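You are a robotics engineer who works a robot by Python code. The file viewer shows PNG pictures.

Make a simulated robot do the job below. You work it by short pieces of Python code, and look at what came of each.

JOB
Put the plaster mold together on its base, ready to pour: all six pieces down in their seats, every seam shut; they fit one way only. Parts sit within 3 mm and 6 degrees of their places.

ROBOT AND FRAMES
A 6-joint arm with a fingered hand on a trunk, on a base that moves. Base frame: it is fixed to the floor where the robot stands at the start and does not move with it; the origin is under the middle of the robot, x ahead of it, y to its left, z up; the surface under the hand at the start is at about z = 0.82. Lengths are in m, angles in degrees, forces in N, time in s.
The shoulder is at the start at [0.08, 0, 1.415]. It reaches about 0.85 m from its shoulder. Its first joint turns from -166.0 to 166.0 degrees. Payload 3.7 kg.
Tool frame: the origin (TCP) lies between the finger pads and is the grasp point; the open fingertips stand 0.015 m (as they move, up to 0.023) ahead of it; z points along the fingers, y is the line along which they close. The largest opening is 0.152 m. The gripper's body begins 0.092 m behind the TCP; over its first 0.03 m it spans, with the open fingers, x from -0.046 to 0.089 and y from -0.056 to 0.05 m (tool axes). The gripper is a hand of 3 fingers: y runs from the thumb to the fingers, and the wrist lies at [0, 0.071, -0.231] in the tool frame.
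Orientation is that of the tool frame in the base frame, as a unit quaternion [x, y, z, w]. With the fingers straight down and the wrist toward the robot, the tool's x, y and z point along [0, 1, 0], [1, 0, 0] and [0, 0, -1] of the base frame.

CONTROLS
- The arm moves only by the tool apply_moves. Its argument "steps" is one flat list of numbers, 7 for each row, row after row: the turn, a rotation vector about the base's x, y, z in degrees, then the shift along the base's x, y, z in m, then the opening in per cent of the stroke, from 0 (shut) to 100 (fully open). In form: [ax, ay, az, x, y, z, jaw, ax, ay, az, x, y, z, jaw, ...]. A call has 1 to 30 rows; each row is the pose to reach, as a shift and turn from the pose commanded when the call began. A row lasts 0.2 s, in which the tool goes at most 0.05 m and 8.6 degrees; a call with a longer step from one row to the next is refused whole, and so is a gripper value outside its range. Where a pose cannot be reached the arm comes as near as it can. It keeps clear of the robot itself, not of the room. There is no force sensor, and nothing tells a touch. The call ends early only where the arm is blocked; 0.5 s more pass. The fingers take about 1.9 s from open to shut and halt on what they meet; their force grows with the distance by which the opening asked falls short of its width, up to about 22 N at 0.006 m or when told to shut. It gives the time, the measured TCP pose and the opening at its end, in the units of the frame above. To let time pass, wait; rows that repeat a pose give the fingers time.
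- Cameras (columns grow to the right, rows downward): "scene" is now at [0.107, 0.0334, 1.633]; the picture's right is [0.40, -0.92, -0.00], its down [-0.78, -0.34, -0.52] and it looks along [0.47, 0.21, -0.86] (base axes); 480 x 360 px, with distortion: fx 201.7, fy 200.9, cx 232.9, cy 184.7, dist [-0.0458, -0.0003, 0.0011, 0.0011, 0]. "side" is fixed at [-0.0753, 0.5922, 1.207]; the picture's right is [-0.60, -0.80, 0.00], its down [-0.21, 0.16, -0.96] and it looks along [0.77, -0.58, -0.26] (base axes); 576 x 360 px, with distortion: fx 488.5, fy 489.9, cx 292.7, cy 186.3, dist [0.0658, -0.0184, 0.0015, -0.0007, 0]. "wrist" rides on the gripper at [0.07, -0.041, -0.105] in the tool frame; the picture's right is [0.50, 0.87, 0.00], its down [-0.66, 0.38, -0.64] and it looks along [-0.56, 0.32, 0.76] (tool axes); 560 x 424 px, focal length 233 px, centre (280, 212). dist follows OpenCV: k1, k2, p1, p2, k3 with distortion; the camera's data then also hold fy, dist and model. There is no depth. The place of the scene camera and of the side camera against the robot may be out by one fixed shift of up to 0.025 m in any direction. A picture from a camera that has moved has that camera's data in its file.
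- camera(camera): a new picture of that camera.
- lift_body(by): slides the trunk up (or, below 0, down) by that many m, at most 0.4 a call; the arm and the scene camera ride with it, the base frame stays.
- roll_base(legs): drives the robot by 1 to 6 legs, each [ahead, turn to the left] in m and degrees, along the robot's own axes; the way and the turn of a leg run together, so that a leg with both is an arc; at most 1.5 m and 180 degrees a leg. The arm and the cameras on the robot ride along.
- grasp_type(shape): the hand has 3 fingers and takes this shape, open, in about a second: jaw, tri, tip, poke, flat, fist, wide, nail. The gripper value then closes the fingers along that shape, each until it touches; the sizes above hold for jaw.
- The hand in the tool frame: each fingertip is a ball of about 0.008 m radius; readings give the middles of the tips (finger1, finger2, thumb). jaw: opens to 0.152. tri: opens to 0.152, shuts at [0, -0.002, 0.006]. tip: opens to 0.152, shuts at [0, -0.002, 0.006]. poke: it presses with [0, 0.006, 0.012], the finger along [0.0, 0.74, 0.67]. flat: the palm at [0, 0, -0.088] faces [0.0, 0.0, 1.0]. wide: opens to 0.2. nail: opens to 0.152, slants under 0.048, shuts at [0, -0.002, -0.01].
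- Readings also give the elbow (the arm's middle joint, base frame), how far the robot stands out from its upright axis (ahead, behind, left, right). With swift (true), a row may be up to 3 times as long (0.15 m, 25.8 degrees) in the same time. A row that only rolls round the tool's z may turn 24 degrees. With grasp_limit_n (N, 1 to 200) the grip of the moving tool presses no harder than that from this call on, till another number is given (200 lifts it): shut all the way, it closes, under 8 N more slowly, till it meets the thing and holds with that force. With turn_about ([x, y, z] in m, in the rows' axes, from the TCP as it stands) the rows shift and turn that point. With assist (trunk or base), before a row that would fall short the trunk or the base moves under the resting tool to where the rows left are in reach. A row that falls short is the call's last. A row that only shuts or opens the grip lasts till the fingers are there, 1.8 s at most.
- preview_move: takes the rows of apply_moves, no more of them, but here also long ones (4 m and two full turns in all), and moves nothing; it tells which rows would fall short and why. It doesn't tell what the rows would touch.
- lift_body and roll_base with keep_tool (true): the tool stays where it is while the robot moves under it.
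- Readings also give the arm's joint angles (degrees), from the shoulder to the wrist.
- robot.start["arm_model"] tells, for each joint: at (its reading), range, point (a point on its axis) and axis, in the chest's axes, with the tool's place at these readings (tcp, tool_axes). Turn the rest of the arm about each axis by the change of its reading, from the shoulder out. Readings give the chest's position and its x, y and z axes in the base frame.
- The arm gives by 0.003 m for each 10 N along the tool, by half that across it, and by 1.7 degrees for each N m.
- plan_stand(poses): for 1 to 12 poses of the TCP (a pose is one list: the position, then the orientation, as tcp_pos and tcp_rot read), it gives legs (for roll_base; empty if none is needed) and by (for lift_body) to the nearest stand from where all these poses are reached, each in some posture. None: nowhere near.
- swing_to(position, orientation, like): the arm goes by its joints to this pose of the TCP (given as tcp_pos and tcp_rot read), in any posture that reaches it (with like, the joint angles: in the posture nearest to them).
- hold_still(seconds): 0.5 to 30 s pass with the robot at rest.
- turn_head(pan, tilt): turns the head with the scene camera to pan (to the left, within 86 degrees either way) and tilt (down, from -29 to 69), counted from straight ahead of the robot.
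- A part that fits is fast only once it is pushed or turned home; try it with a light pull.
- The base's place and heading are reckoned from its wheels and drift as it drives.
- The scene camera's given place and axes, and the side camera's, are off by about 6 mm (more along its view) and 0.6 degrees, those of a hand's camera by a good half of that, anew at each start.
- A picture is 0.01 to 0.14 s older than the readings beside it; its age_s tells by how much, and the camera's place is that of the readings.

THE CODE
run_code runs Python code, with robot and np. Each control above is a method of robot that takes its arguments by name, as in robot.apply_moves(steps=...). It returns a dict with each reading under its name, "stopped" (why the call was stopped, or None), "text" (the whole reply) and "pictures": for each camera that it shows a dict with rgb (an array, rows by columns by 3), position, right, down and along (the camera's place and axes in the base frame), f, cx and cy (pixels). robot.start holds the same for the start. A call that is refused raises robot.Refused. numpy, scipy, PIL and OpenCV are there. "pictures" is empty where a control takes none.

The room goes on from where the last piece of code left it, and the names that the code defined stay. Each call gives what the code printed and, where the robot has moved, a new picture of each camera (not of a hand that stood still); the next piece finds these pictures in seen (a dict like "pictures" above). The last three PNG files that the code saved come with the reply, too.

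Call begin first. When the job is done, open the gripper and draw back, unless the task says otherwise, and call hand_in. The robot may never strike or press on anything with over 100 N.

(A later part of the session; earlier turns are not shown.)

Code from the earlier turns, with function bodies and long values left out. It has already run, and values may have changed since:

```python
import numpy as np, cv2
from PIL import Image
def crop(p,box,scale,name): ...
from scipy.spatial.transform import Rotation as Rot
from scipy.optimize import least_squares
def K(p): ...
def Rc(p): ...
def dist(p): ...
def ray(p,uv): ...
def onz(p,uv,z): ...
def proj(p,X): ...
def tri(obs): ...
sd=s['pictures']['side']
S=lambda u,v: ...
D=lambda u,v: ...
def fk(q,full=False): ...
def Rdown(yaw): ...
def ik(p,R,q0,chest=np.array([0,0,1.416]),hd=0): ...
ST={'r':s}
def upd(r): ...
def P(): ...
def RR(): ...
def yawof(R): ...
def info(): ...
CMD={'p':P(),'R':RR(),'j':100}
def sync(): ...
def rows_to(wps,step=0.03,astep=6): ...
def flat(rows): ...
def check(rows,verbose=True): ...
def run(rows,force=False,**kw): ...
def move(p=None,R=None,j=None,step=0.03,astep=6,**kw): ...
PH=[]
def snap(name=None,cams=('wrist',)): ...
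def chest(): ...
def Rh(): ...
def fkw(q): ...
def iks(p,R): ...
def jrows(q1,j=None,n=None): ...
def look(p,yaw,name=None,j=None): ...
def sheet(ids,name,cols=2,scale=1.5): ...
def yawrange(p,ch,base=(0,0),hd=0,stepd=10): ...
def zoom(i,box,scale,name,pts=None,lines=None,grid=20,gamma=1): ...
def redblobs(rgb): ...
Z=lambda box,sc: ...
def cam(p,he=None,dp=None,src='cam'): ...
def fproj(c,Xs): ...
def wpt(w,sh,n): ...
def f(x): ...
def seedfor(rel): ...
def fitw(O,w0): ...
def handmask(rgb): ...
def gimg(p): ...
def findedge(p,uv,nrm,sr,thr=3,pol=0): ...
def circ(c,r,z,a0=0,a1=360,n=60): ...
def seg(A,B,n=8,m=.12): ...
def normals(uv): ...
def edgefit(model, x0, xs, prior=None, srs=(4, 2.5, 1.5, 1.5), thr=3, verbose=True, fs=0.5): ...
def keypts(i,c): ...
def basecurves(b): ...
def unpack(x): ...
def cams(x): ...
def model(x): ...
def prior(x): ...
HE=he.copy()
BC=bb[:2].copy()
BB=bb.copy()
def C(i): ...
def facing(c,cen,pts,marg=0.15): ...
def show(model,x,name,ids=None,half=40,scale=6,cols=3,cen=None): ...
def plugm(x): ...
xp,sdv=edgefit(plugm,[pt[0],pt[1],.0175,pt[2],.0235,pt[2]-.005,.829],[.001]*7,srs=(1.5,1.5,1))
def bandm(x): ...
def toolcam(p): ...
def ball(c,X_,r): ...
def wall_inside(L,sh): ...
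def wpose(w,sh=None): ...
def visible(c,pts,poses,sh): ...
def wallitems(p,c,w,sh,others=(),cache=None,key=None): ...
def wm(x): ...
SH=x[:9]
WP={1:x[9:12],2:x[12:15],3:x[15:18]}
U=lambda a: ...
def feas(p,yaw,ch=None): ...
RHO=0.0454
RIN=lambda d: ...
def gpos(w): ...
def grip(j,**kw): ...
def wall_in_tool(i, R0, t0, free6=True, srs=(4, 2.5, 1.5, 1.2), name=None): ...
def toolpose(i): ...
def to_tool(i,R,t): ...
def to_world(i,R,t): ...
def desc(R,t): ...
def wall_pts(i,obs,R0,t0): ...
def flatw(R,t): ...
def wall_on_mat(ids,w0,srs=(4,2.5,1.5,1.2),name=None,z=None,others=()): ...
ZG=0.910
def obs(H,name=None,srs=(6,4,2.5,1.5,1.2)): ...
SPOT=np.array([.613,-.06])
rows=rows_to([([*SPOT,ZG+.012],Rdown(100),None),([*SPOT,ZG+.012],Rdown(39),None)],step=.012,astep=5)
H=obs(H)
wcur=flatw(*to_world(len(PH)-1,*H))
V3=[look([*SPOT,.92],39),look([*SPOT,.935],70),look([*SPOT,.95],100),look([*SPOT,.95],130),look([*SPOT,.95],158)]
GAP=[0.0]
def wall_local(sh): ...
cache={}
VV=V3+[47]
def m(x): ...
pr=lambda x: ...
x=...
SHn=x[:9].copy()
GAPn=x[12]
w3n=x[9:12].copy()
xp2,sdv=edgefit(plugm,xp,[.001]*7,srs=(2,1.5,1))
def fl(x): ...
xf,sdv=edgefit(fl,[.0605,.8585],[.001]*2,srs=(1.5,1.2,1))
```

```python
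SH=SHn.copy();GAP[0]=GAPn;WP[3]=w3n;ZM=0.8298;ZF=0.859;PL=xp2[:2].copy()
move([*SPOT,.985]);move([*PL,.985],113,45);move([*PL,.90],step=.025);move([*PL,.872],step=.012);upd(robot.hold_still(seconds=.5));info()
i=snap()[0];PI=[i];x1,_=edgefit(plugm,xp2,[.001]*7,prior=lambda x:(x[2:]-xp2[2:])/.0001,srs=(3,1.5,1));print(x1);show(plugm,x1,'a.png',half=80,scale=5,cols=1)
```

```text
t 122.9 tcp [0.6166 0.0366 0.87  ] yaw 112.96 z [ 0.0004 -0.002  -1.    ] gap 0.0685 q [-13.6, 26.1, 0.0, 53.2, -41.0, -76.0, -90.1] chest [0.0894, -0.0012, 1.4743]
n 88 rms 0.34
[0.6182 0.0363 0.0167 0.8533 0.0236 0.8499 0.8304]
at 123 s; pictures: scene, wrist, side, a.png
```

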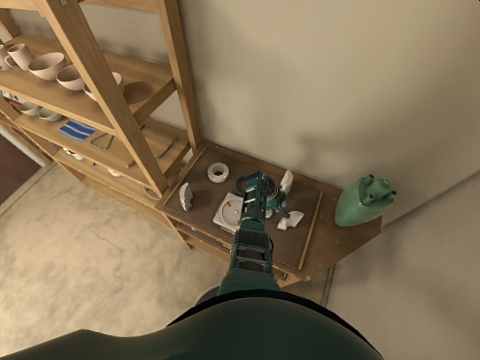

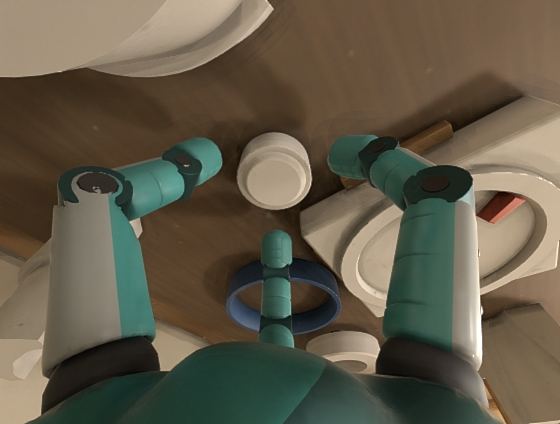

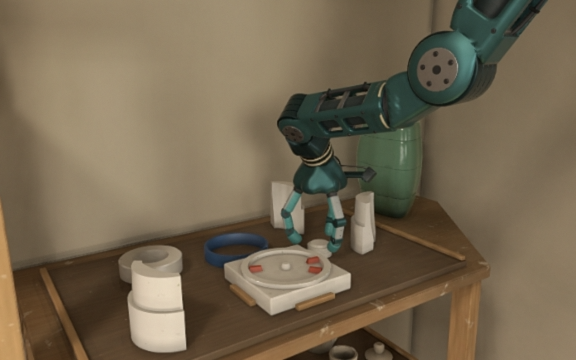

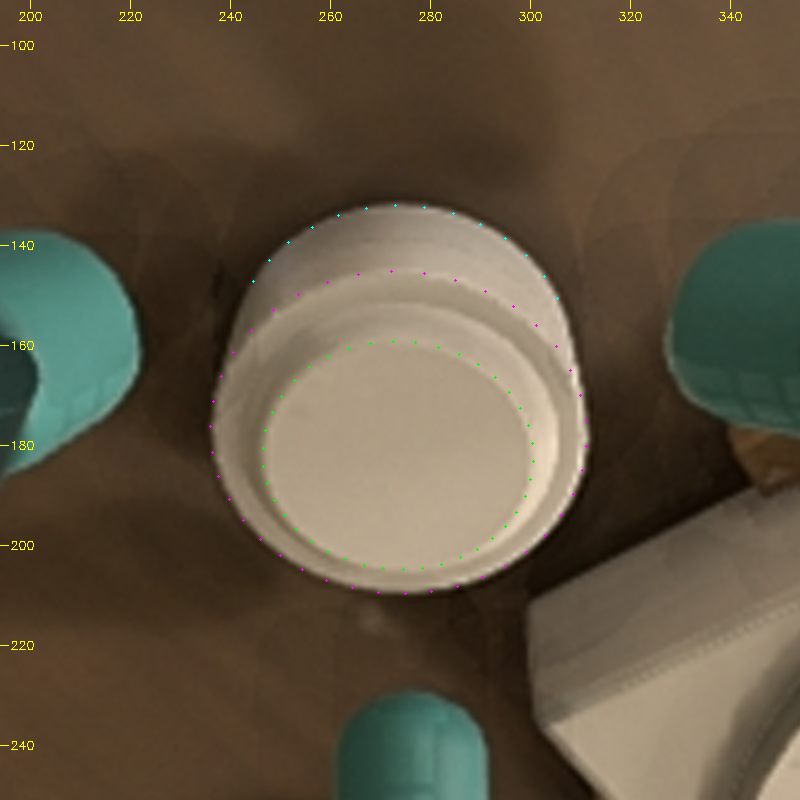

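```python
def meas():
    i=snap()[0];return toolpose(i)+(i,)
def fine(p,R=None,tol=.0007,n=3,step=.006,zonly=False):
    p=np.array(p,float)
    if R is not None and np.isscalar(R): R=Rdown(R)
    for k in range(n):
        Rt,tp,i=meas();e=p-tp
        dR=np.eye(3) if R is None else R@Rt.T
        if np.abs(e).max()<tol and np.degrees(Rot.from_matrix(dR).magnitude())<.35: break
        move(CMD['p']+e,dR@CMD['R'],step=step,astep=3);upd(robot.hold_still(seconds=.5))
    else: Rt,tp,i=meas();e=p-tp
    print('fine err mm',np.round(e*1000,1),'cmd-meas',np.round((CMD['p']-tp)*1000,1));return i
def rel(d,step=.004):
    move(CMD['p']+d,step=step);upd(robot.hold_still(seconds=.5))
PL=(PL+x1[:2])/2
fine([*PL,.858]);fine([*PL,.8485],n=2)
grip(36);grip(26);i=snap()[0]
def plug_now(i,x0):
    def m(x):
        y=xp2.copy();y[:2]=x[:2];y[[3,5,6]]+=x[2];PI[:]=[i];return plugm(y)
    x,_=edgefit(m,x0,[.001]*3,srs=(3,1.5,1));print('plug',x,'rel tcp',np.r_[x[:2],x[2]+ZM]-toolpose(i)[1]);return x,m
xq,_=plug_now(i,np.r_[PL,0])
rel([0,0,.015]);i=snap()[0];xq,m=plug_now(i,xq+[0,0,.015]);show(m,xq,'a.png',half=80,scale=5,cols=1);print(ST['r']['fingertips'])
```

```text
fine err mm [ 0.9 -0.1 -0.5] cmd-meas [-0.1 -0.2  0.3]
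fine err mm [-0.6 -1.1 -0.7] cmd-meas [-0.6 -0.3  0.3]
gap 0.056 [[0.0296, 0.0179, 0.0059], [-0.0294, 0.0185, 0.0067], [-0.0001, -0.0358, 0.006]]
gap 0.0455 [[0.0253, 0.0145, 0.0055], [-0.0228, 0.0139, 0.0054], [-0.0001, -0.0291, 0.005]]
n 71 rms 0.36
plug [0.6188 0.0358 0.0015] rel tcp [ 0.0004 -0.0016 -0.0179]
n 73 rms 0.37
plug [0.6193 0.0357 0.0157] rel tcp [ 0.0004 -0.0015 -0.0178]
[[0.0253, 0.0145, 0.0055], [-0.0228, 0.0139, 0.0054], [-0.0001, -0.0291, 0.005]]
at 134 s; pictures: scene, wrist, side, a.png
```

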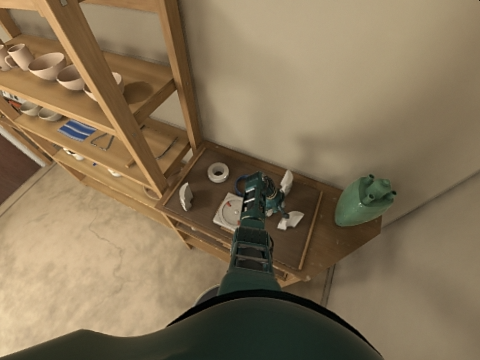

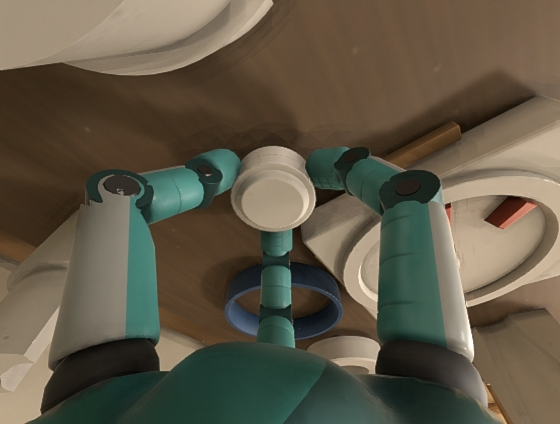

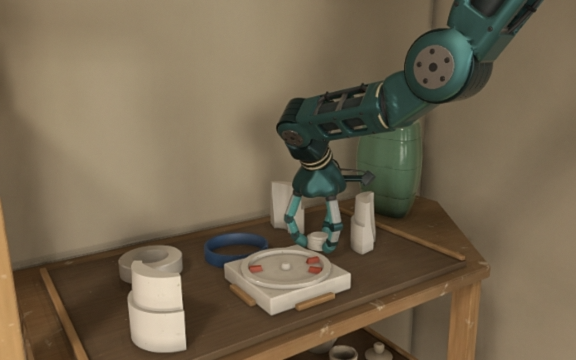

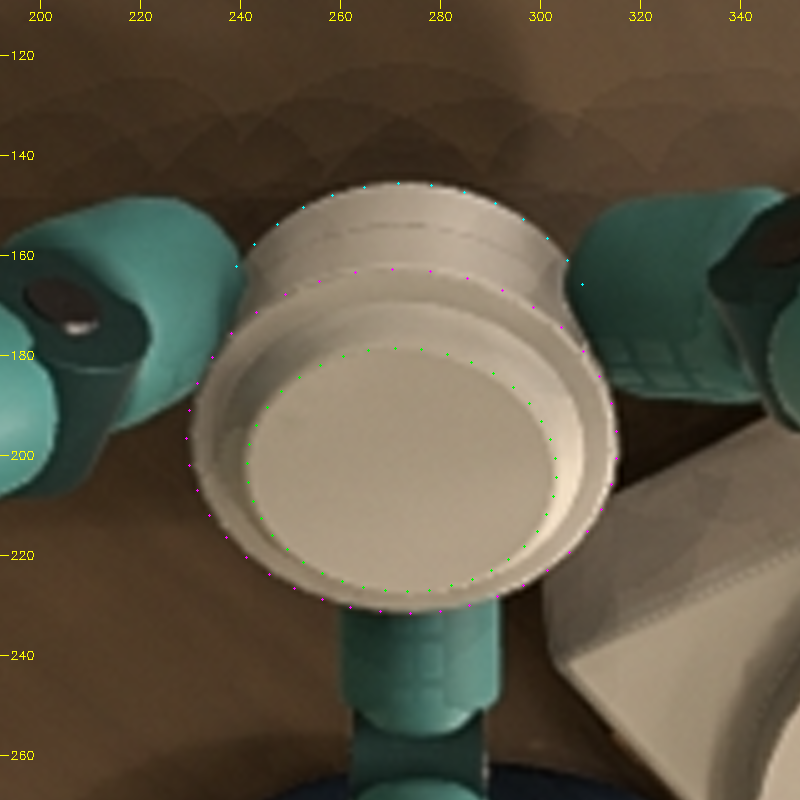

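```python
Rt,tp=toolpose(i);PLT=Rt.T@(np.r_[xq[:2],xq[2]+ZM]-tp);print(PLT)
def base_now(i,hide=None,name=None,poses=()):
    c=C(i);cv=[circ(BC,BB[2],BB[4],n=90),circ(BC,BB[3],BB[4],n=90)]
    vis=[(visible(c,q,poses,SH) if poses else np.ones(len(q),bool))&(hide(fproj(c,q)) if hide else True) for q in cv]
    m=lambda x:[(PH[i],fproj(c,q+x),v) for q,v in zip(cv,vis)]
    x,sd_=edgefit(m,np.zeros(3),[.001]*3,prior=lambda x:x/.0006*.5,srs=(2.5,1.5,1.2));print('base shift mm',np.round(x*1000,2),np.round(sd_*1000,2))
    if name: show(m,x,name,half=150,scale=3,cols=1)
    return x
move([*PL,.93],step=.015);move([*BC,.93],175,step=.02)
tgt=np.r_[BC,ZF+.016]-Rdown(175)@PLT
move(tgt,step=.015);upd(robot.hold_still(seconds=.5));i=fine(tgt,175)
Rt,tp=toolpose(i);xq,m=plug_now(i,Rt@PLT+tp-[0,0,ZM]);bs=base_now(i,name='a.png');print('plug - base mm',(xq[:2]-BC-bs[:2])*1000,(xq[2]+ZM-ZF-bs[2])*1000)
```

```text
[ 0.0002 -0.0015  0.0178]
fine err mm [-0.5 -1.3 -0.3] cmd-meas [ 0.2 -0.6  0.4]
n 71 rms 0.34
plug [0.5558 0.1609 0.0452] rel tcp [ 0.0012 -0.     -0.0181]
n 132 rms 0.23
base shift mm [ 0.75  0.64 -0.11] [0.05 0.04 0.1 ]
plug - base mm [-0.4967  0.9661] 16.08405105270095
at 144 s; pictures: scene, wrist, side, a.png
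```

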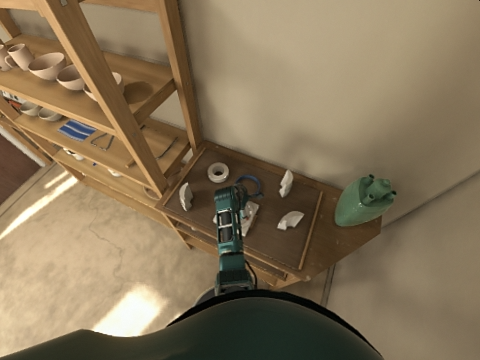

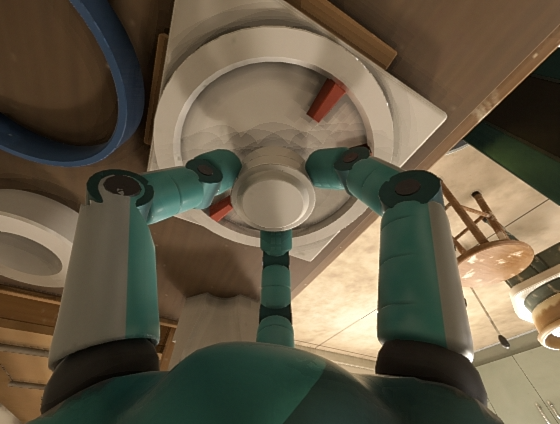

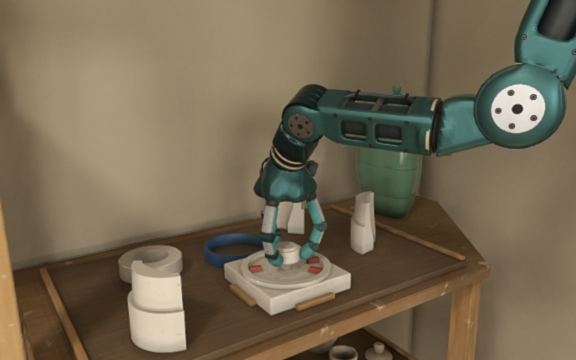

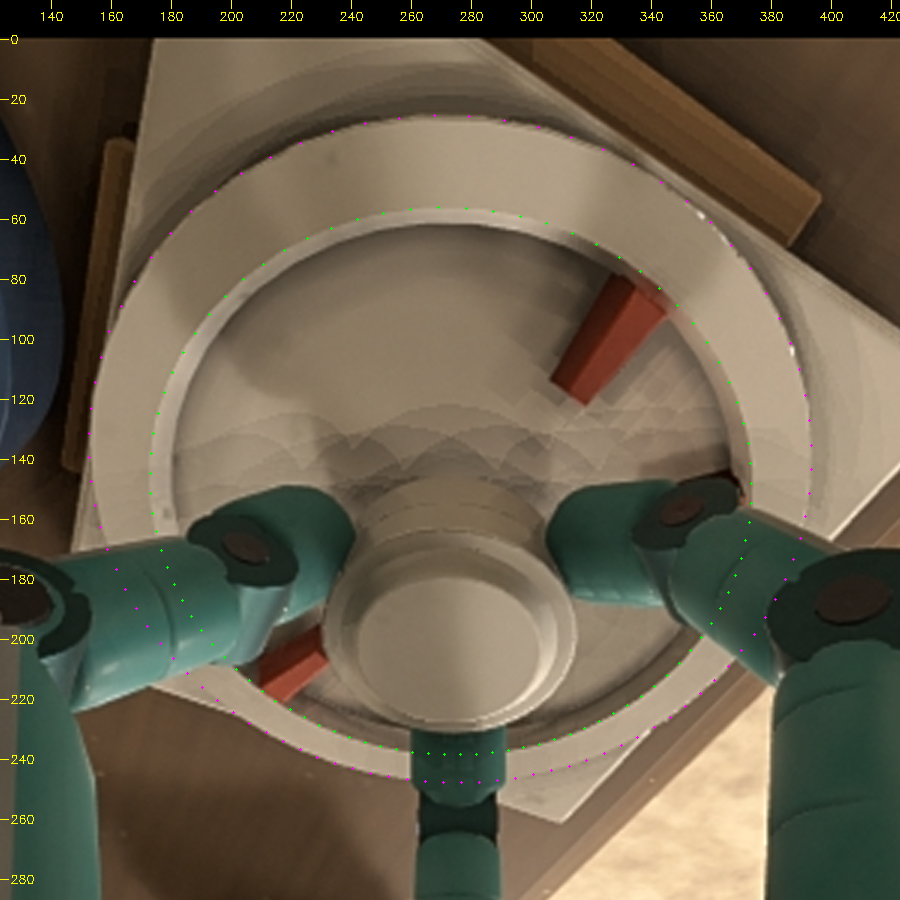

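```python
def plugrel():
    i=snap()[0];Rt,tp=toolpose(i);xq,m=plug_now(i,Rt@PLT+tp-[0,0,ZM]);bs=base_now(i);e=np.r_[xq[:2]-BC-bs[:2],xq[2]+ZM-ZF-bs[2]];print('>> plug - base mm',np.round(e*1000,1),'cmd-meas',np.round((CMD['p']-tp)*1000,1),ST['r']['fingertips']);return e
rel([.0003,-.0006,-.005],step=.003);e=plugrel()
rel([-e[0]*.6,-e[1]*.6,-.006],step=.002);e=plugrel()
rel([0,0,-e[2]-.0005],step=.002);e=plugrel()
```

```text
n 70 rms 0.35
plug [0.5563 0.1608 0.0397] rel tcp [ 0.0012  0.0001 -0.0183]
n 131 rms 0.25
base shift mm [ 0.21  0.85 -0.61] [0.05 0.04 0.09]
>> plug - base mm [ 0.6  0.7 11.1] cmd-meas [-0.1 -1.   0.7] [[0.0247, 0.0145, 0.0054], [-0.0246, 0.014, 0.0047], [-0.0001, -0.0291, 0.005]]
n 71 rms 0.34
plug [0.5554 0.1605 0.0338] rel tcp [ 0.0009  0.0003 -0.0185]
n 127 rms 0.23
base shift mm [-0.45  0.52 -0.15] [0.05 0.04 0.09]
>> plug - base mm [0.3 0.6 4.7] cmd-meas [ 0.3 -0.8  0.4] [[0.0247, 0.0145, 0.0054], [-0.0246, 0.014, 0.0047], [-0.0001, -0.0288, 0.0056]]
n 69 rms 0.36
plug [0.5567 0.1596 0.0286] rel tcp [ 0.0009  0.0003 -0.0185]
n 133 rms 0.25
base shift mm [ 0.98 -0.31 -0.29] [0.05 0.04 0.08]
>> plug - base mm [ 0.2  0.7 -0.3] cmd-meas [-1.  -0.   0.4] [[0.0247, 0.0145, 0.0054], [-0.0246, 0.014, 0.0047], [-0.0001, -0.0288, 0.0056]]
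at 148 s; pictures: scene, wrist, side
```

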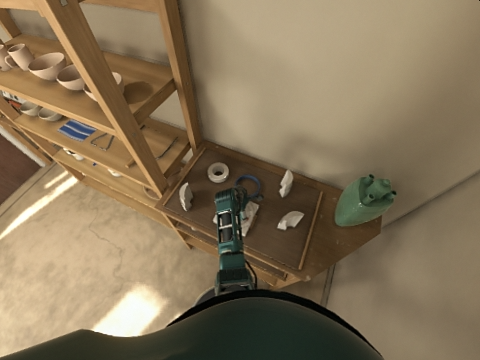

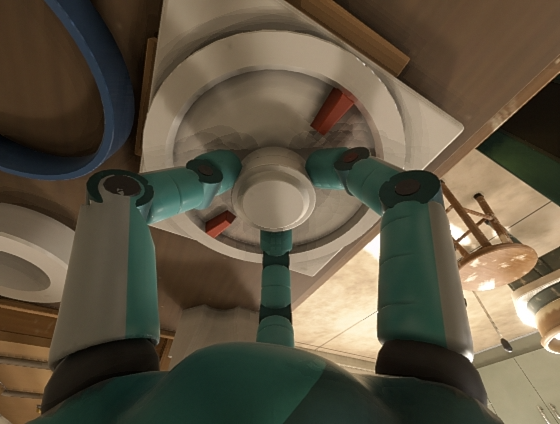

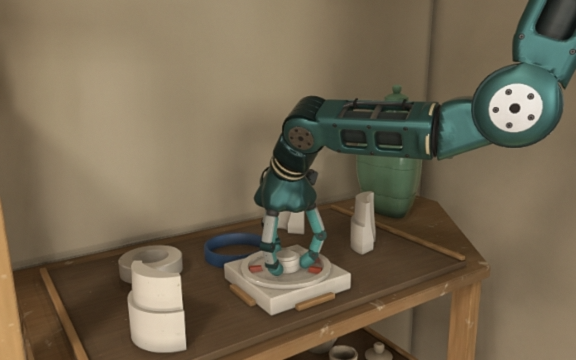

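```python
rel([0,-.0004,-.001]);e=plugrel()
grip(39);move([*BC,.93],step=.012);grip(100)
ids=[look([*BC,.93],175),look([*BC,.93],140),look([*BC,.93],105)]
for i in ids:
    xq,m=plug_now(i,np.r_[BC,ZF-ZM]);bs=base_now(i);print('>>',np.round(np.r_[xq[:2]-BC-bs[:2],xq[2]+ZM-ZF-bs[2]]*1000,1))
zoom(ids[1],(140,0,420,240),4,'a.png')
```

```text
n 71 rms 0.33
plug [0.5552 0.1598 0.0274] rel tcp [ 0.0008  0.0003 -0.0185]
n 131 rms 0.23
base shift mm [-0.6   0.25 -0.78] [0.05 0.04 0.08]
>> plug - base mm [ 0.2  0.3 -1. ] cmd-meas [ 0.4 -0.5  0.6] [[0.0247, 0.0145, 0.0054], [-0.0246, 0.014, 0.0047], [-0.0001, -0.0288, 0.0056]]
gap 0.0608 [[0.0338, 0.0189, 0.0061], [-0.0348, 0.0202, 0.0061], [0.0001, -0.0371, 0.0063]]
gap 0.1521 [[0.0728, 0.0423, 0.0058], [-0.0727, 0.0424, 0.0062], [0.0, -0.0849, 0.0064]]
71 None [0.5555 0.1596 0.9292] 175.06
72 None [0.5559 0.1602 0.9284] 139.9
73 None [0.5549 0.1589 0.9279] 105.06
n 89 rms 0.28
plug [0.5551 0.1601 0.0277] rel tcp [-0.0006  0.0007 -0.073 ]
n 174 rms 0.23
base shift mm [-0.59  0.35  0.25] [0.06 0.05 0.11]
>> [ 0.1  0.4 -1.7]
n 91 rms 0.32
plug [0.5572 0.1608 0.0257] rel tcp [ 0.0009  0.0004 -0.073 ]
n 176 rms 0.25
base shift mm [ 1.05  0.9  -1.21] [0.06 0.05 0.11]
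>> [ 0.6  0.6 -2.2]
n 91 rms 0.35
plug [0.5568 0.1596 0.0271] rel tcp [ 0.0013  0.0004 -0.0715]
n 177 rms 0.26
base shift mm [-0.06  0.2  -0.33] [0.05 0.05 0.11]
>> [ 1.3  0.1 -1.8]
at 160 s; pictures: scene, wrist, side, a.png
```

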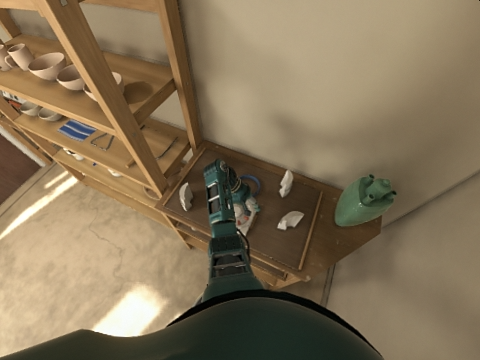

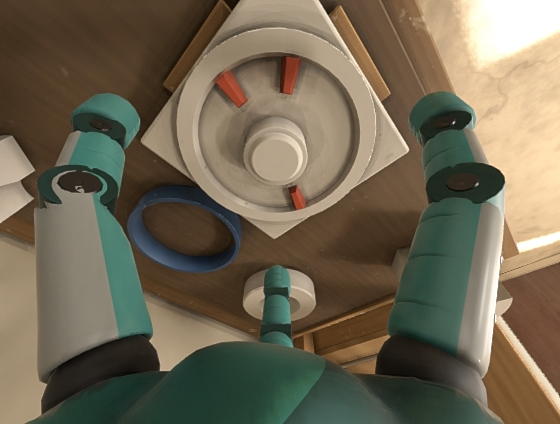

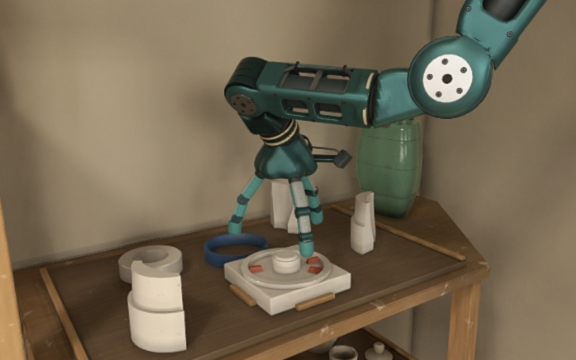

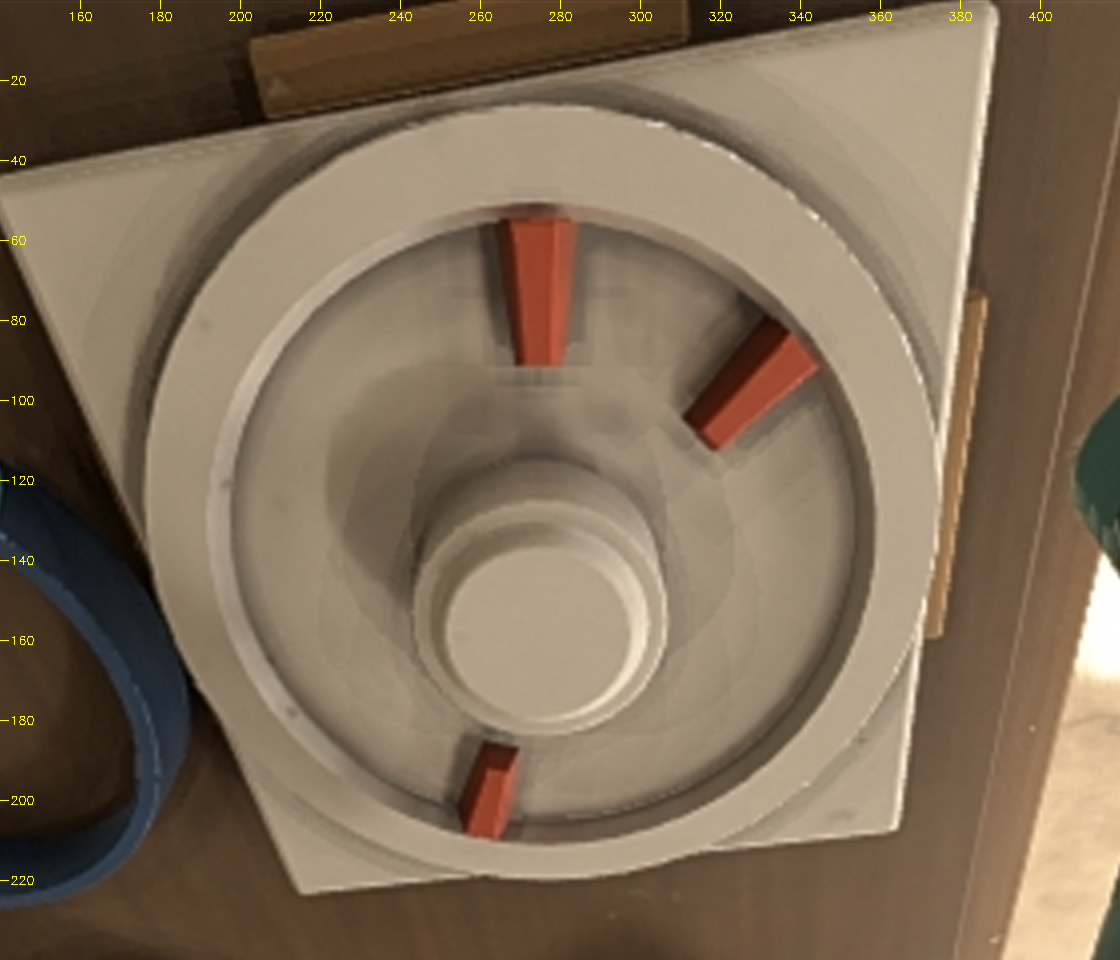

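```python
ZF=0.8578
def pick_wall(w,yaw,zsafe=.975,name='a.png'):
    g=gpos(w);move([*g,zsafe],yaw,36);move([*g,.945],step=.02);upd(robot.hold_still(seconds=.5))
    i=snap()[0];w=wall_on_mat([i],w,srs=(5,3,1.5,1.2));Rt,tp=toolpose(i);g=gpos(w)
    yaw2=w[2]+120*round((yaw-w[2])/120)
    move([*(g+(CMD['p']-tp)[:2]*.5),ZG],yaw2,step=.012);upd(robot.hold_still(seconds=.5));info()
    i=snap()[0];H=wall_in_tool(i,*to_tool(i,*wpose(w)),name=name);print(desc(*to_world(i,*H)));print('grip point in tool',H[0]@[RHO,0,.08]+H[1])
    return H
move([*BC,.985],130);H=pick_wall(WP[3],WP[3][2]+120,.985)
```

```text
n 78 rms 0.17
wall [ 0.5768 -0.0886 39.3853  0.8297] [0.0001 0.0001 0.1272 0.0003]
t 166.5 tcp [ 0.6116 -0.0595  0.9078] yaw 158.97 z [-0.0044 -0.0006 -1.    ] gap 0.0546 q [5.2, 13.4, 0.0, 81.8, -12.0, -57.1, -161.1] chest [0.0894, -0.0012, 1.4743]
n 76 rms 0.16
shift [-0.0006 -0.0002  0.0012] rot [-0.0865 -0.0244  0.059 ] sd [0.0001 0.0001 0.0002] [0.1045 0.0807 0.1089]
axis foot [ 0.577  -0.0879  0.8285] th 39.33 tilt [ 0.0721 -0.0537]
grip point in tool [-0.0001 -0.001  -0.0003]
at 167 s; pictures: scene, wrist, side, a.png
```

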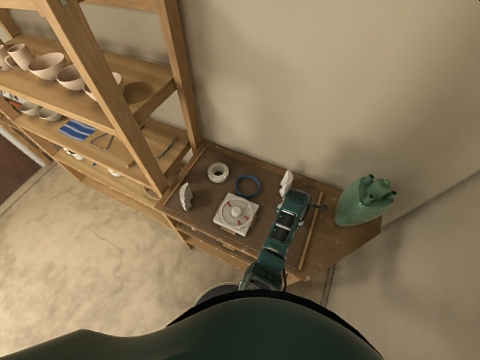

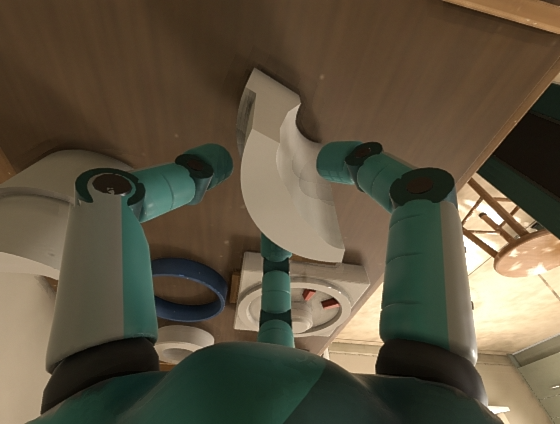

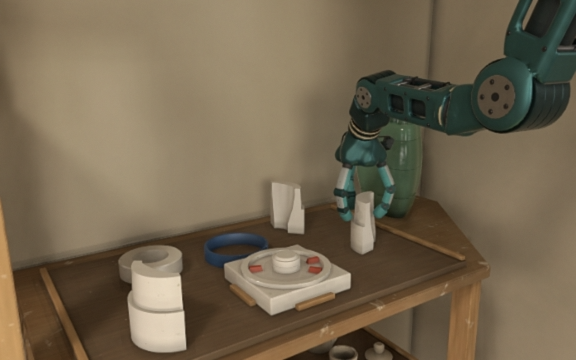

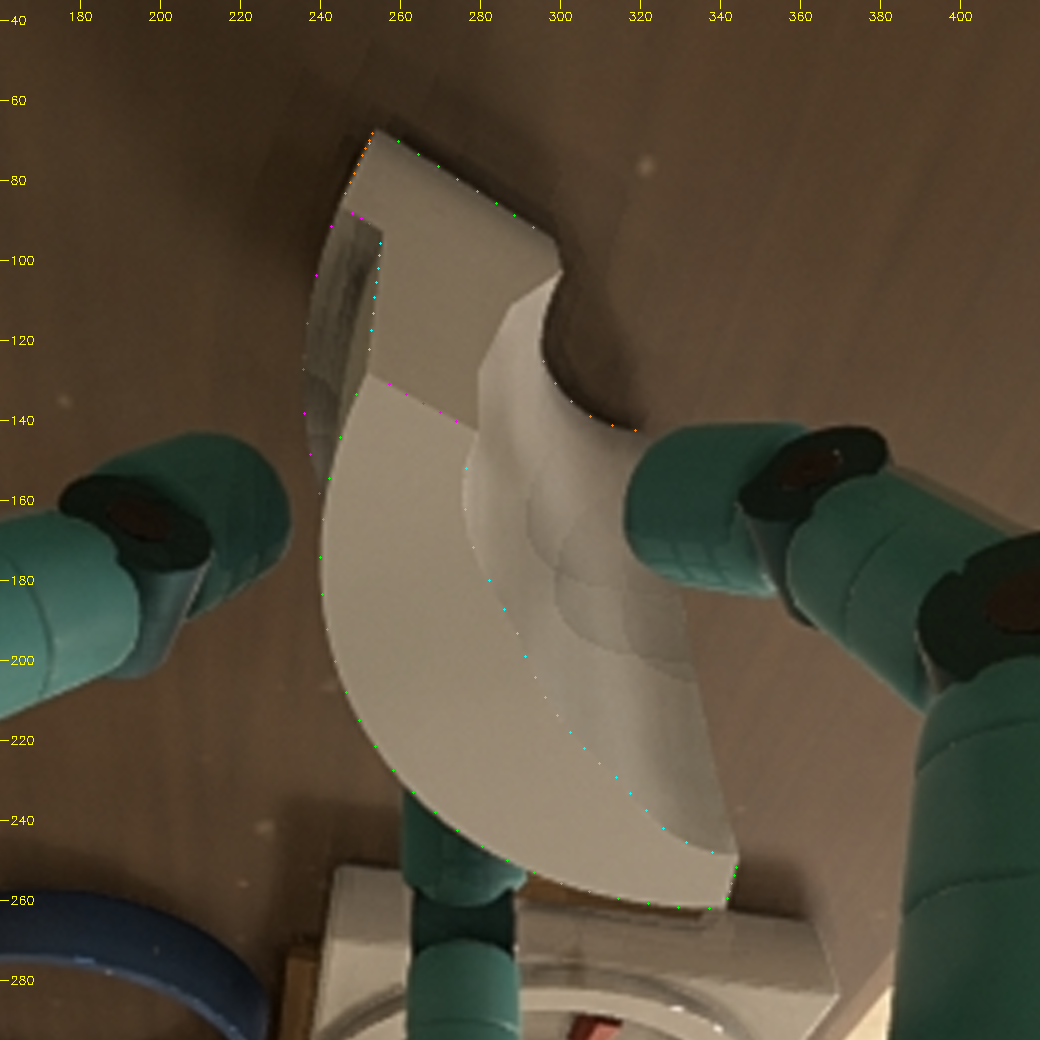

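```python
grip(25);grip(15);H=obs(H)
rel([0,0,.005],step=.002);H=obs(H)
rel([0,0,.015],step=.004);upd(robot.hold_still(seconds=1.5));H=obs(H,'a.png')
```

```text
gap 0.0384 [[0.0239, 0.0142, 0.006], [-0.024, 0.0144, 0.0063], [-0.0002, -0.027, 0.0051]]
gap 0.0283 [[0.0192, 0.0102, 0.0054], [-0.0171, 0.0106, 0.0048], [0.0003, -0.0201, 0.0053]]
n 76 rms 0.20
shift [ 0.0009  0.0021 -0.0008] rot [ 0.2334 -0.3732 -0.8613] sd [0.0001 0.0001 0.0002] [0.1085 0.0789 0.1089]
    76 axis foot [ 0.5756 -0.0882  0.8285] th 40.19 tilt [-0.234  -0.2707] tips [[0.0192, 0.0102, 0.0054], [-0.0171, 0.0106, 0.0048], [0.0003, -0.0201, 0.0053]] 0.0283
n 77 rms 0.20
shift [ 0.0004  0.0003 -0.0001] rot [ 0.5108 -1.0685  0.0037] sd [0.0001 0.0001 0.0002] [0.1063 0.0787 0.1055]
    77 axis foot [ 0.5765 -0.0878  0.8328] th 40.27 tilt [-1.2308 -1.0561] tips [[0.0192, 0.0102, 0.0054], [-0.0159, 0.0092, 0.005], [-0.0004, -0.0195, 0.0055]] 0.0282
n 76 rms 0.20
shift [-0.0002 -0.0002  0.    ] rot [-0.5065  0.4062  0.0121] sd [0.0001 0.0001 0.0002] [0.1056 0.0793 0.1078]
    78 axis foot [ 0.5773 -0.0881  0.8502] th 40.18 tilt [-0.5389 -0.9637] tips [[0.0192, 0.0102, 0.0054], [-0.0159, 0.0092, 0.005], [-0.0004, -0.0195, 0.0055]] 0.028
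at 175 s; pictures: scene, wrist, side, a.png
```

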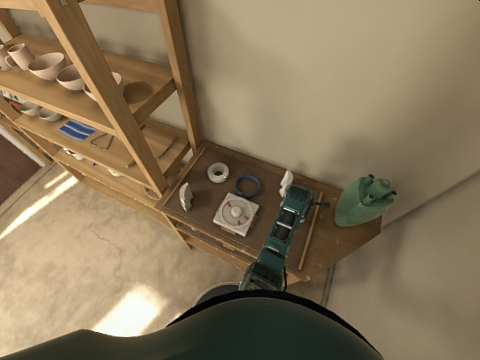

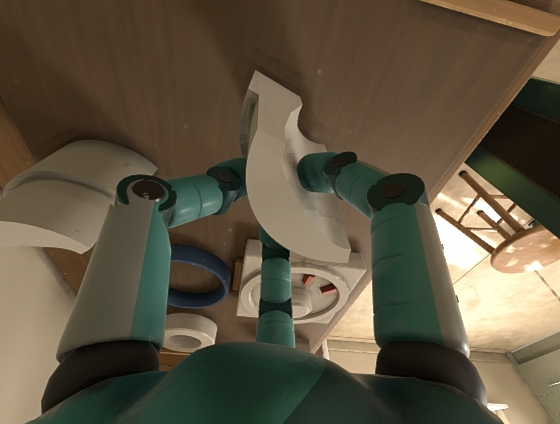

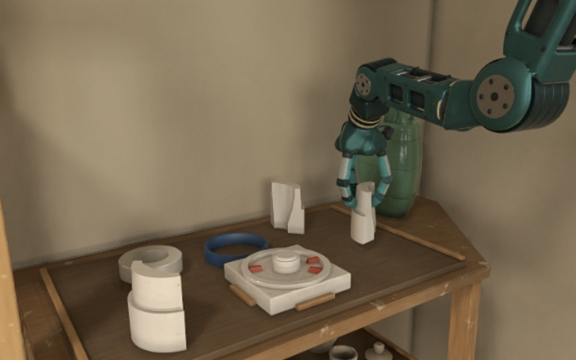

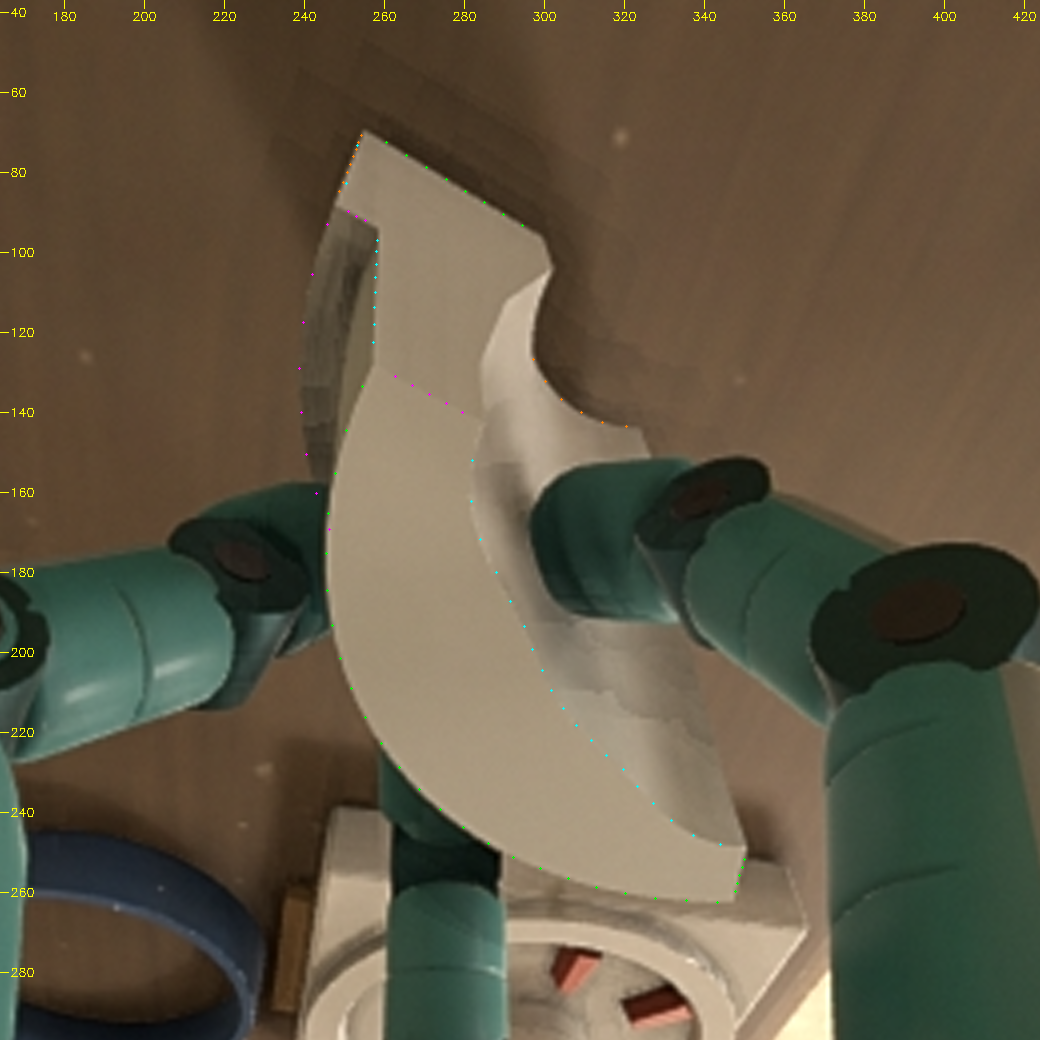

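```python
TH={3:58.35,2:178.35,1:298.35};PLACED={}
def seat(th,out=0,up=0):
    return Rot.from_euler('z',th,degrees=True).as_matrix(),np.r_[BC+out*U(th),ZF+up]
def tool_for(H,Rw,tw):
    R=Rw@H[0].T;return tw-R@H[1],R
FOOT=np.array([.04,0,0])
def state(H,th,name=None,bname=None):
    i=snap()[0]
    import io,contextlib
    with contextlib.redirect_stdout(io.StringIO()) as buf:
        H=wall_in_tool(i,*H,srs=(4,2.5,1.5,1.2),name=name);Rw,tw=to_world(i,*H)
        c=C(i);pc=fproj(c,np.vstack([circ(BC,.0245,ZF+.02),circ(BC,.0245,ZF)])).astype(np.float32);hull=cv2.convexHull(pc)
        hide=lambda uv:np.array([cv2.pointPolygonTest(hull,(float(u),float(v)),True)<-2 for u,v in uv])
        bs=base_now(i,hide,bname,poses=[(Rw,tw)]+list(PLACED.values()))
    tw=tw-bs;R0,t0=seat(th);e=R0.T@(Rw@FOOT+tw-R0@FOOT-t0);rv=np.degrees(Rot.from_matrix(R0.T@Rw).as_rotvec())
    Rt,tp=toolpose(i)
    print(i,'foot out/side/up mm',np.round(e*1000,1),'rot(roll,lean out,turn)',np.round(rv,2),'| bs',np.round(bs*1000,1),'cmd-meas',np.round((CMD['p']-tp+bs)*1000,1),[l for l in buf.getvalue().split('\n') if l.startswith('n ')],'gap',ST['r']['finger_gap'])
    return H,(Rw,tw)
def servo(cur,Rw,tw,gain=1.0,step=.003,rot=True):
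    # move the commanded pose by the rigid motion that takes the measured wall to the wanted one
    dR=Rot.from_rotvec(Rot.from_matrix(Rw@cur[0].T).as_rotvec()*(gain if rot else 0)).as_matrix()
    f0=cur[0]@FOOT+cur[1];f1=Rw@FOOT+tw;d=f1-f0;d[:2]*=gain
    move(f0+d+dR@(CMD['p']-f0),dR@CMD['R'],step=step,astep=2);upd(robot.hold_still(seconds=.5))
p1,R1=tool_for(H,*seat(TH[3],.004,.045));print(p1,yawof(R1))
rows=rows_to([(np.r_[CMD['p'][:2],p1[2]],None,None),([.60,.05,p1[2]],Rdown(168),None),(p1,R1,None)],step=.018,astep=4);check(rows);run(rows)
p1,R1=tool_for(H,*seat(TH[3],.004,.030));move(p1,R1,step=.005);upd(robot.hold_still(seconds=.5))
H,cur=state(H,TH[3],'a.png','b.png')
```

```text
[0.5827 0.2023 0.9816] 177.14835845067546
check err 0.0000 margin 7.3 [ -32.   19.   89.  -23.  -76. -147.]
79 foot out/side/up mm [ 3.6  0.2 28.5] rot(roll,lean out,turn) [-0.23  0.16 -0.29] | bs [ 0.8 -0.7 -0.5] cmd-meas [0.5 0.2 1.3] ['n 83 rms 0.24', 'n 87 rms 0.25'] gap 0.0285
at 181 s; pictures: scene, wrist, side, a.png, b.png
```

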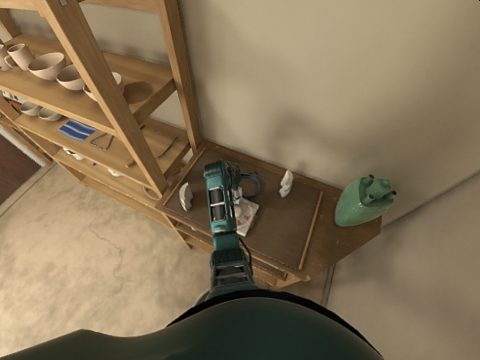

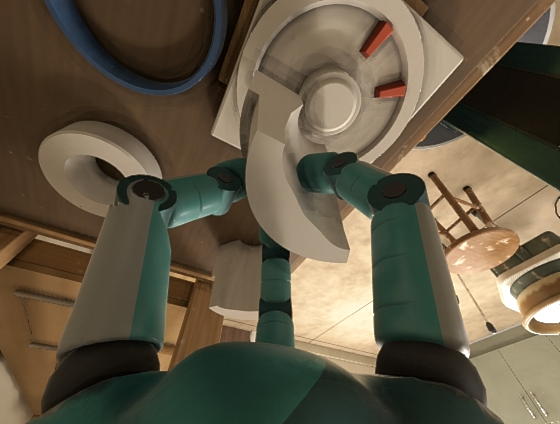

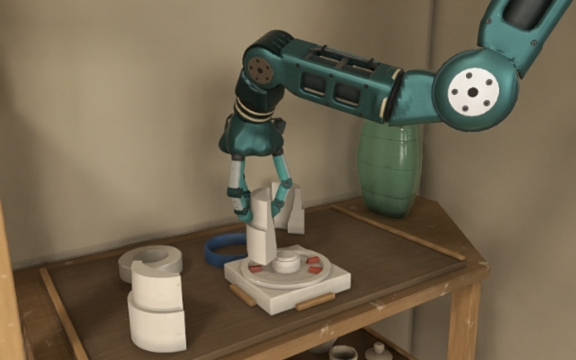

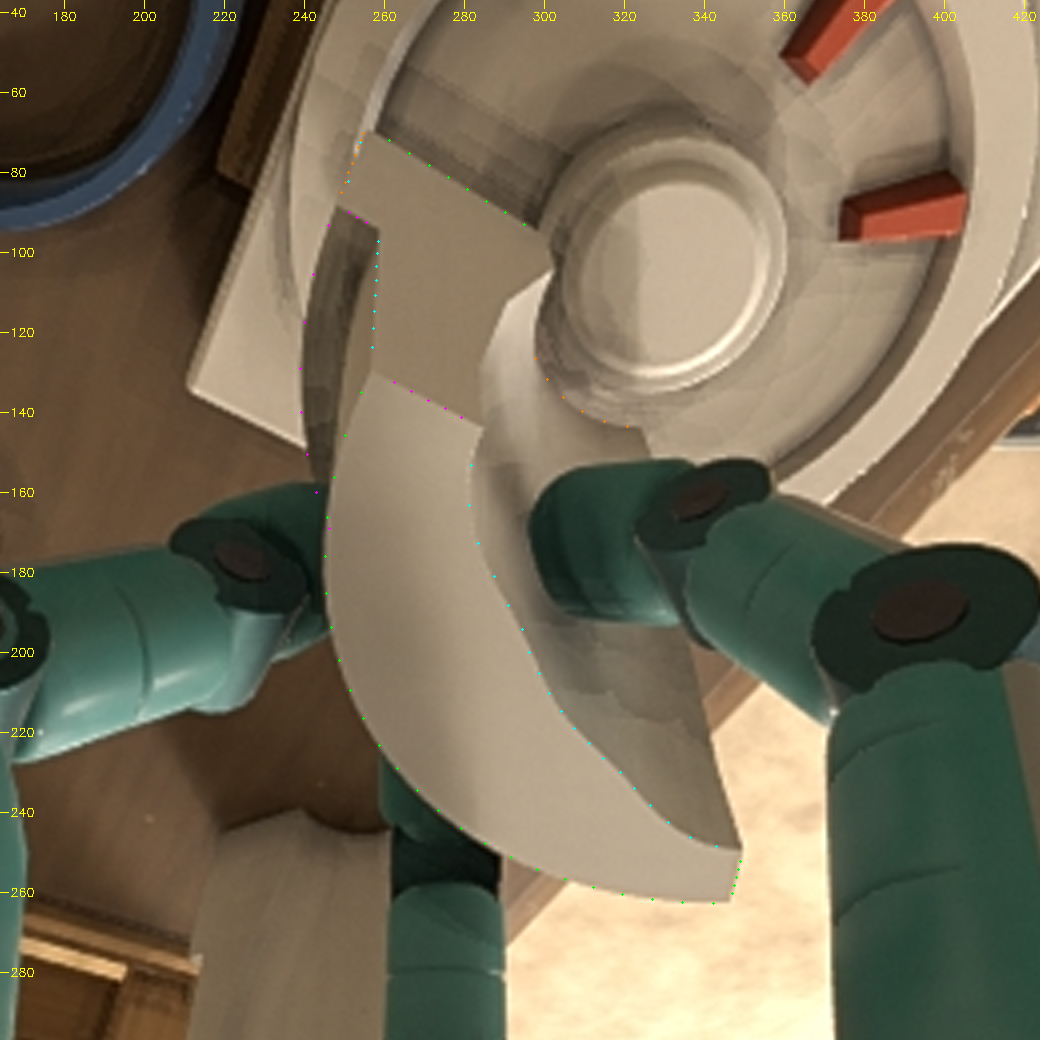

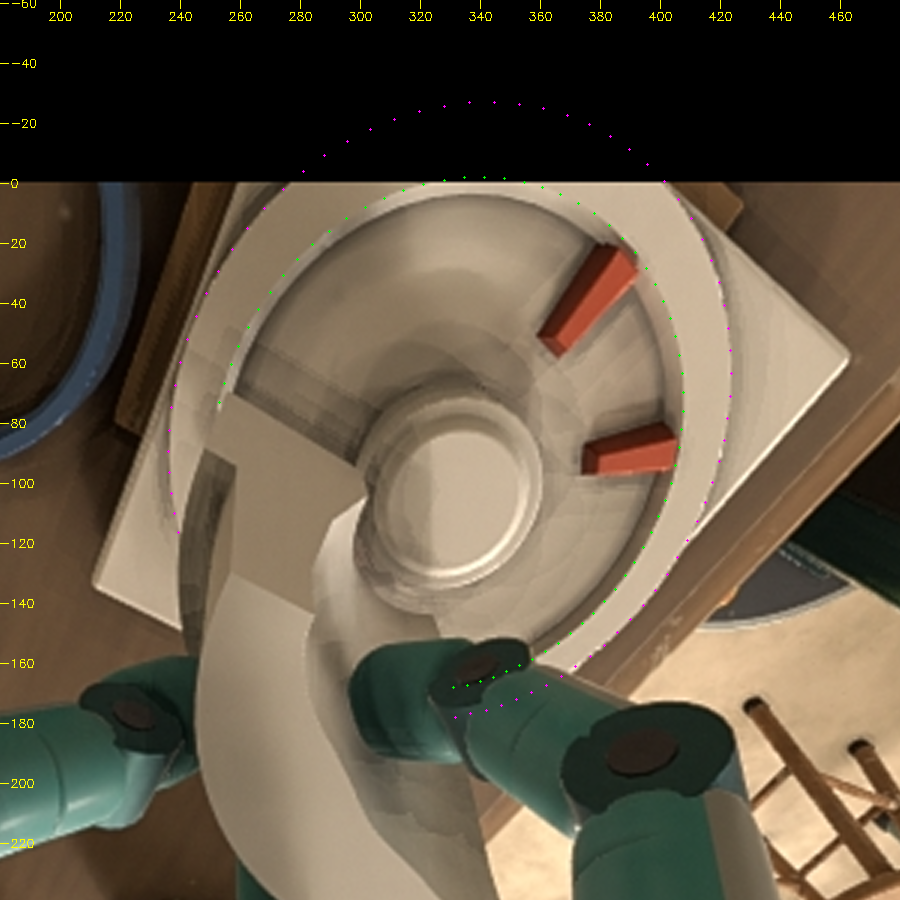

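```python
sd['cam']='side'
W3o=np.array([.5966,-.0808,126.3]);W1o=WP[1].copy();W2o=WP[2].copy()
def sidecam(x,p=None):
    p=sd if p is None else p
    R=Rc(sd)@Rot.from_rotvec(x[3:6]).as_matrix();c={k:sd[k] for k in('f','fy','cx','cy','dist')};c.update(position=sd['position']+x[:3],right=R[:,0],down=R[:,1],along=R[:,2],rgb=p['rgb']);return c
pts3=[(wpt(np.r_[W3o,60],SH,'tom'),D(990,153)),(wpt(np.r_[W3o,60],SH,'top'),D(1177,167)),(wpt(np.r_[W3o,60],SH,'bop'),D(1182,372)),(wpt(np.r_[W3o,60],SH,'som'),D(972,241)),
(wpt(np.r_[W2o,60],SH,'bom'),D(817,296)),(wpt(np.r_[W2o,60],SH,'bim'),D(752,291)),(wpt(np.r_[W1o,60],SH,'bop'),D(346,757)),(wpt(np.r_[W1o,60],SH,'top'),D(323,459)),(np.r_[BC,.8677],D(742,415))]
r=least_squares(lambda x:np.r_[np.concatenate([proj(sidecam(x),a)[0]-b for a,b in pts3]),x[3:]/.01*.5],np.zeros(6),x_scale=.01);print(r.x,np.round(r.fun,1))
cache={}
def m(x):
    c=sidecam(x);return [it for k,w in enumerate((W1o,W2o,W3o)) for it in wallitems(sd,c,w,SH,cache=cache,key=k)]+[(sd,proj(c,circ(BC,BB[2],BB[4])),None)]
SC,_=edgefit(m,r.x,[.001]*6,srs=(2,1.5,1.2));print(SC)
c=sidecam(SC)
def notchlines(c,w,d,hw=7.4):
    return [fproj(c,seg(np.r_[w[:2]+.0602*U(w[2]+d+s_*hw),SH[0]],np.r_[w[:2]+.0602*U(w[2]+d+s_*hw),SH[0]+.008],5,0)) for s_ in(-1,1)]
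a=zoom(sd,(335,190,405,265),14,None,lines=[it[1][it[2]] for it in wallitems(sd,c,W3o,SH)]+notchlines(c,W3o,7.4))
b=zoom(0,(190,40,260,115),14,None,lines=[it[1][it[2]] for it in wallitems(PH[0],C(0),W3o,SH)]+notchlines(C(0),W3o,7.4))
Image.fromarray(np.hstack([a,b])).save('a.png')
```

```text
[ 0.0151  0.0036 -0.0067  0.0049 -0.0079 -0.0012] [-0.1 -0.1  0.1  0.4 -0.2  0.  -0.1 -0.  -0.1  0.3  0.1  0.1 -0.1  0.2  0.   0.4  0.4 -1.4  0.2 -0.4 -0.1]
n 320 rms 0.29
[ 0.0132  0.0034 -0.0045  0.0035 -0.0091  0.0019]
at 181 s; pictures: a.png
```

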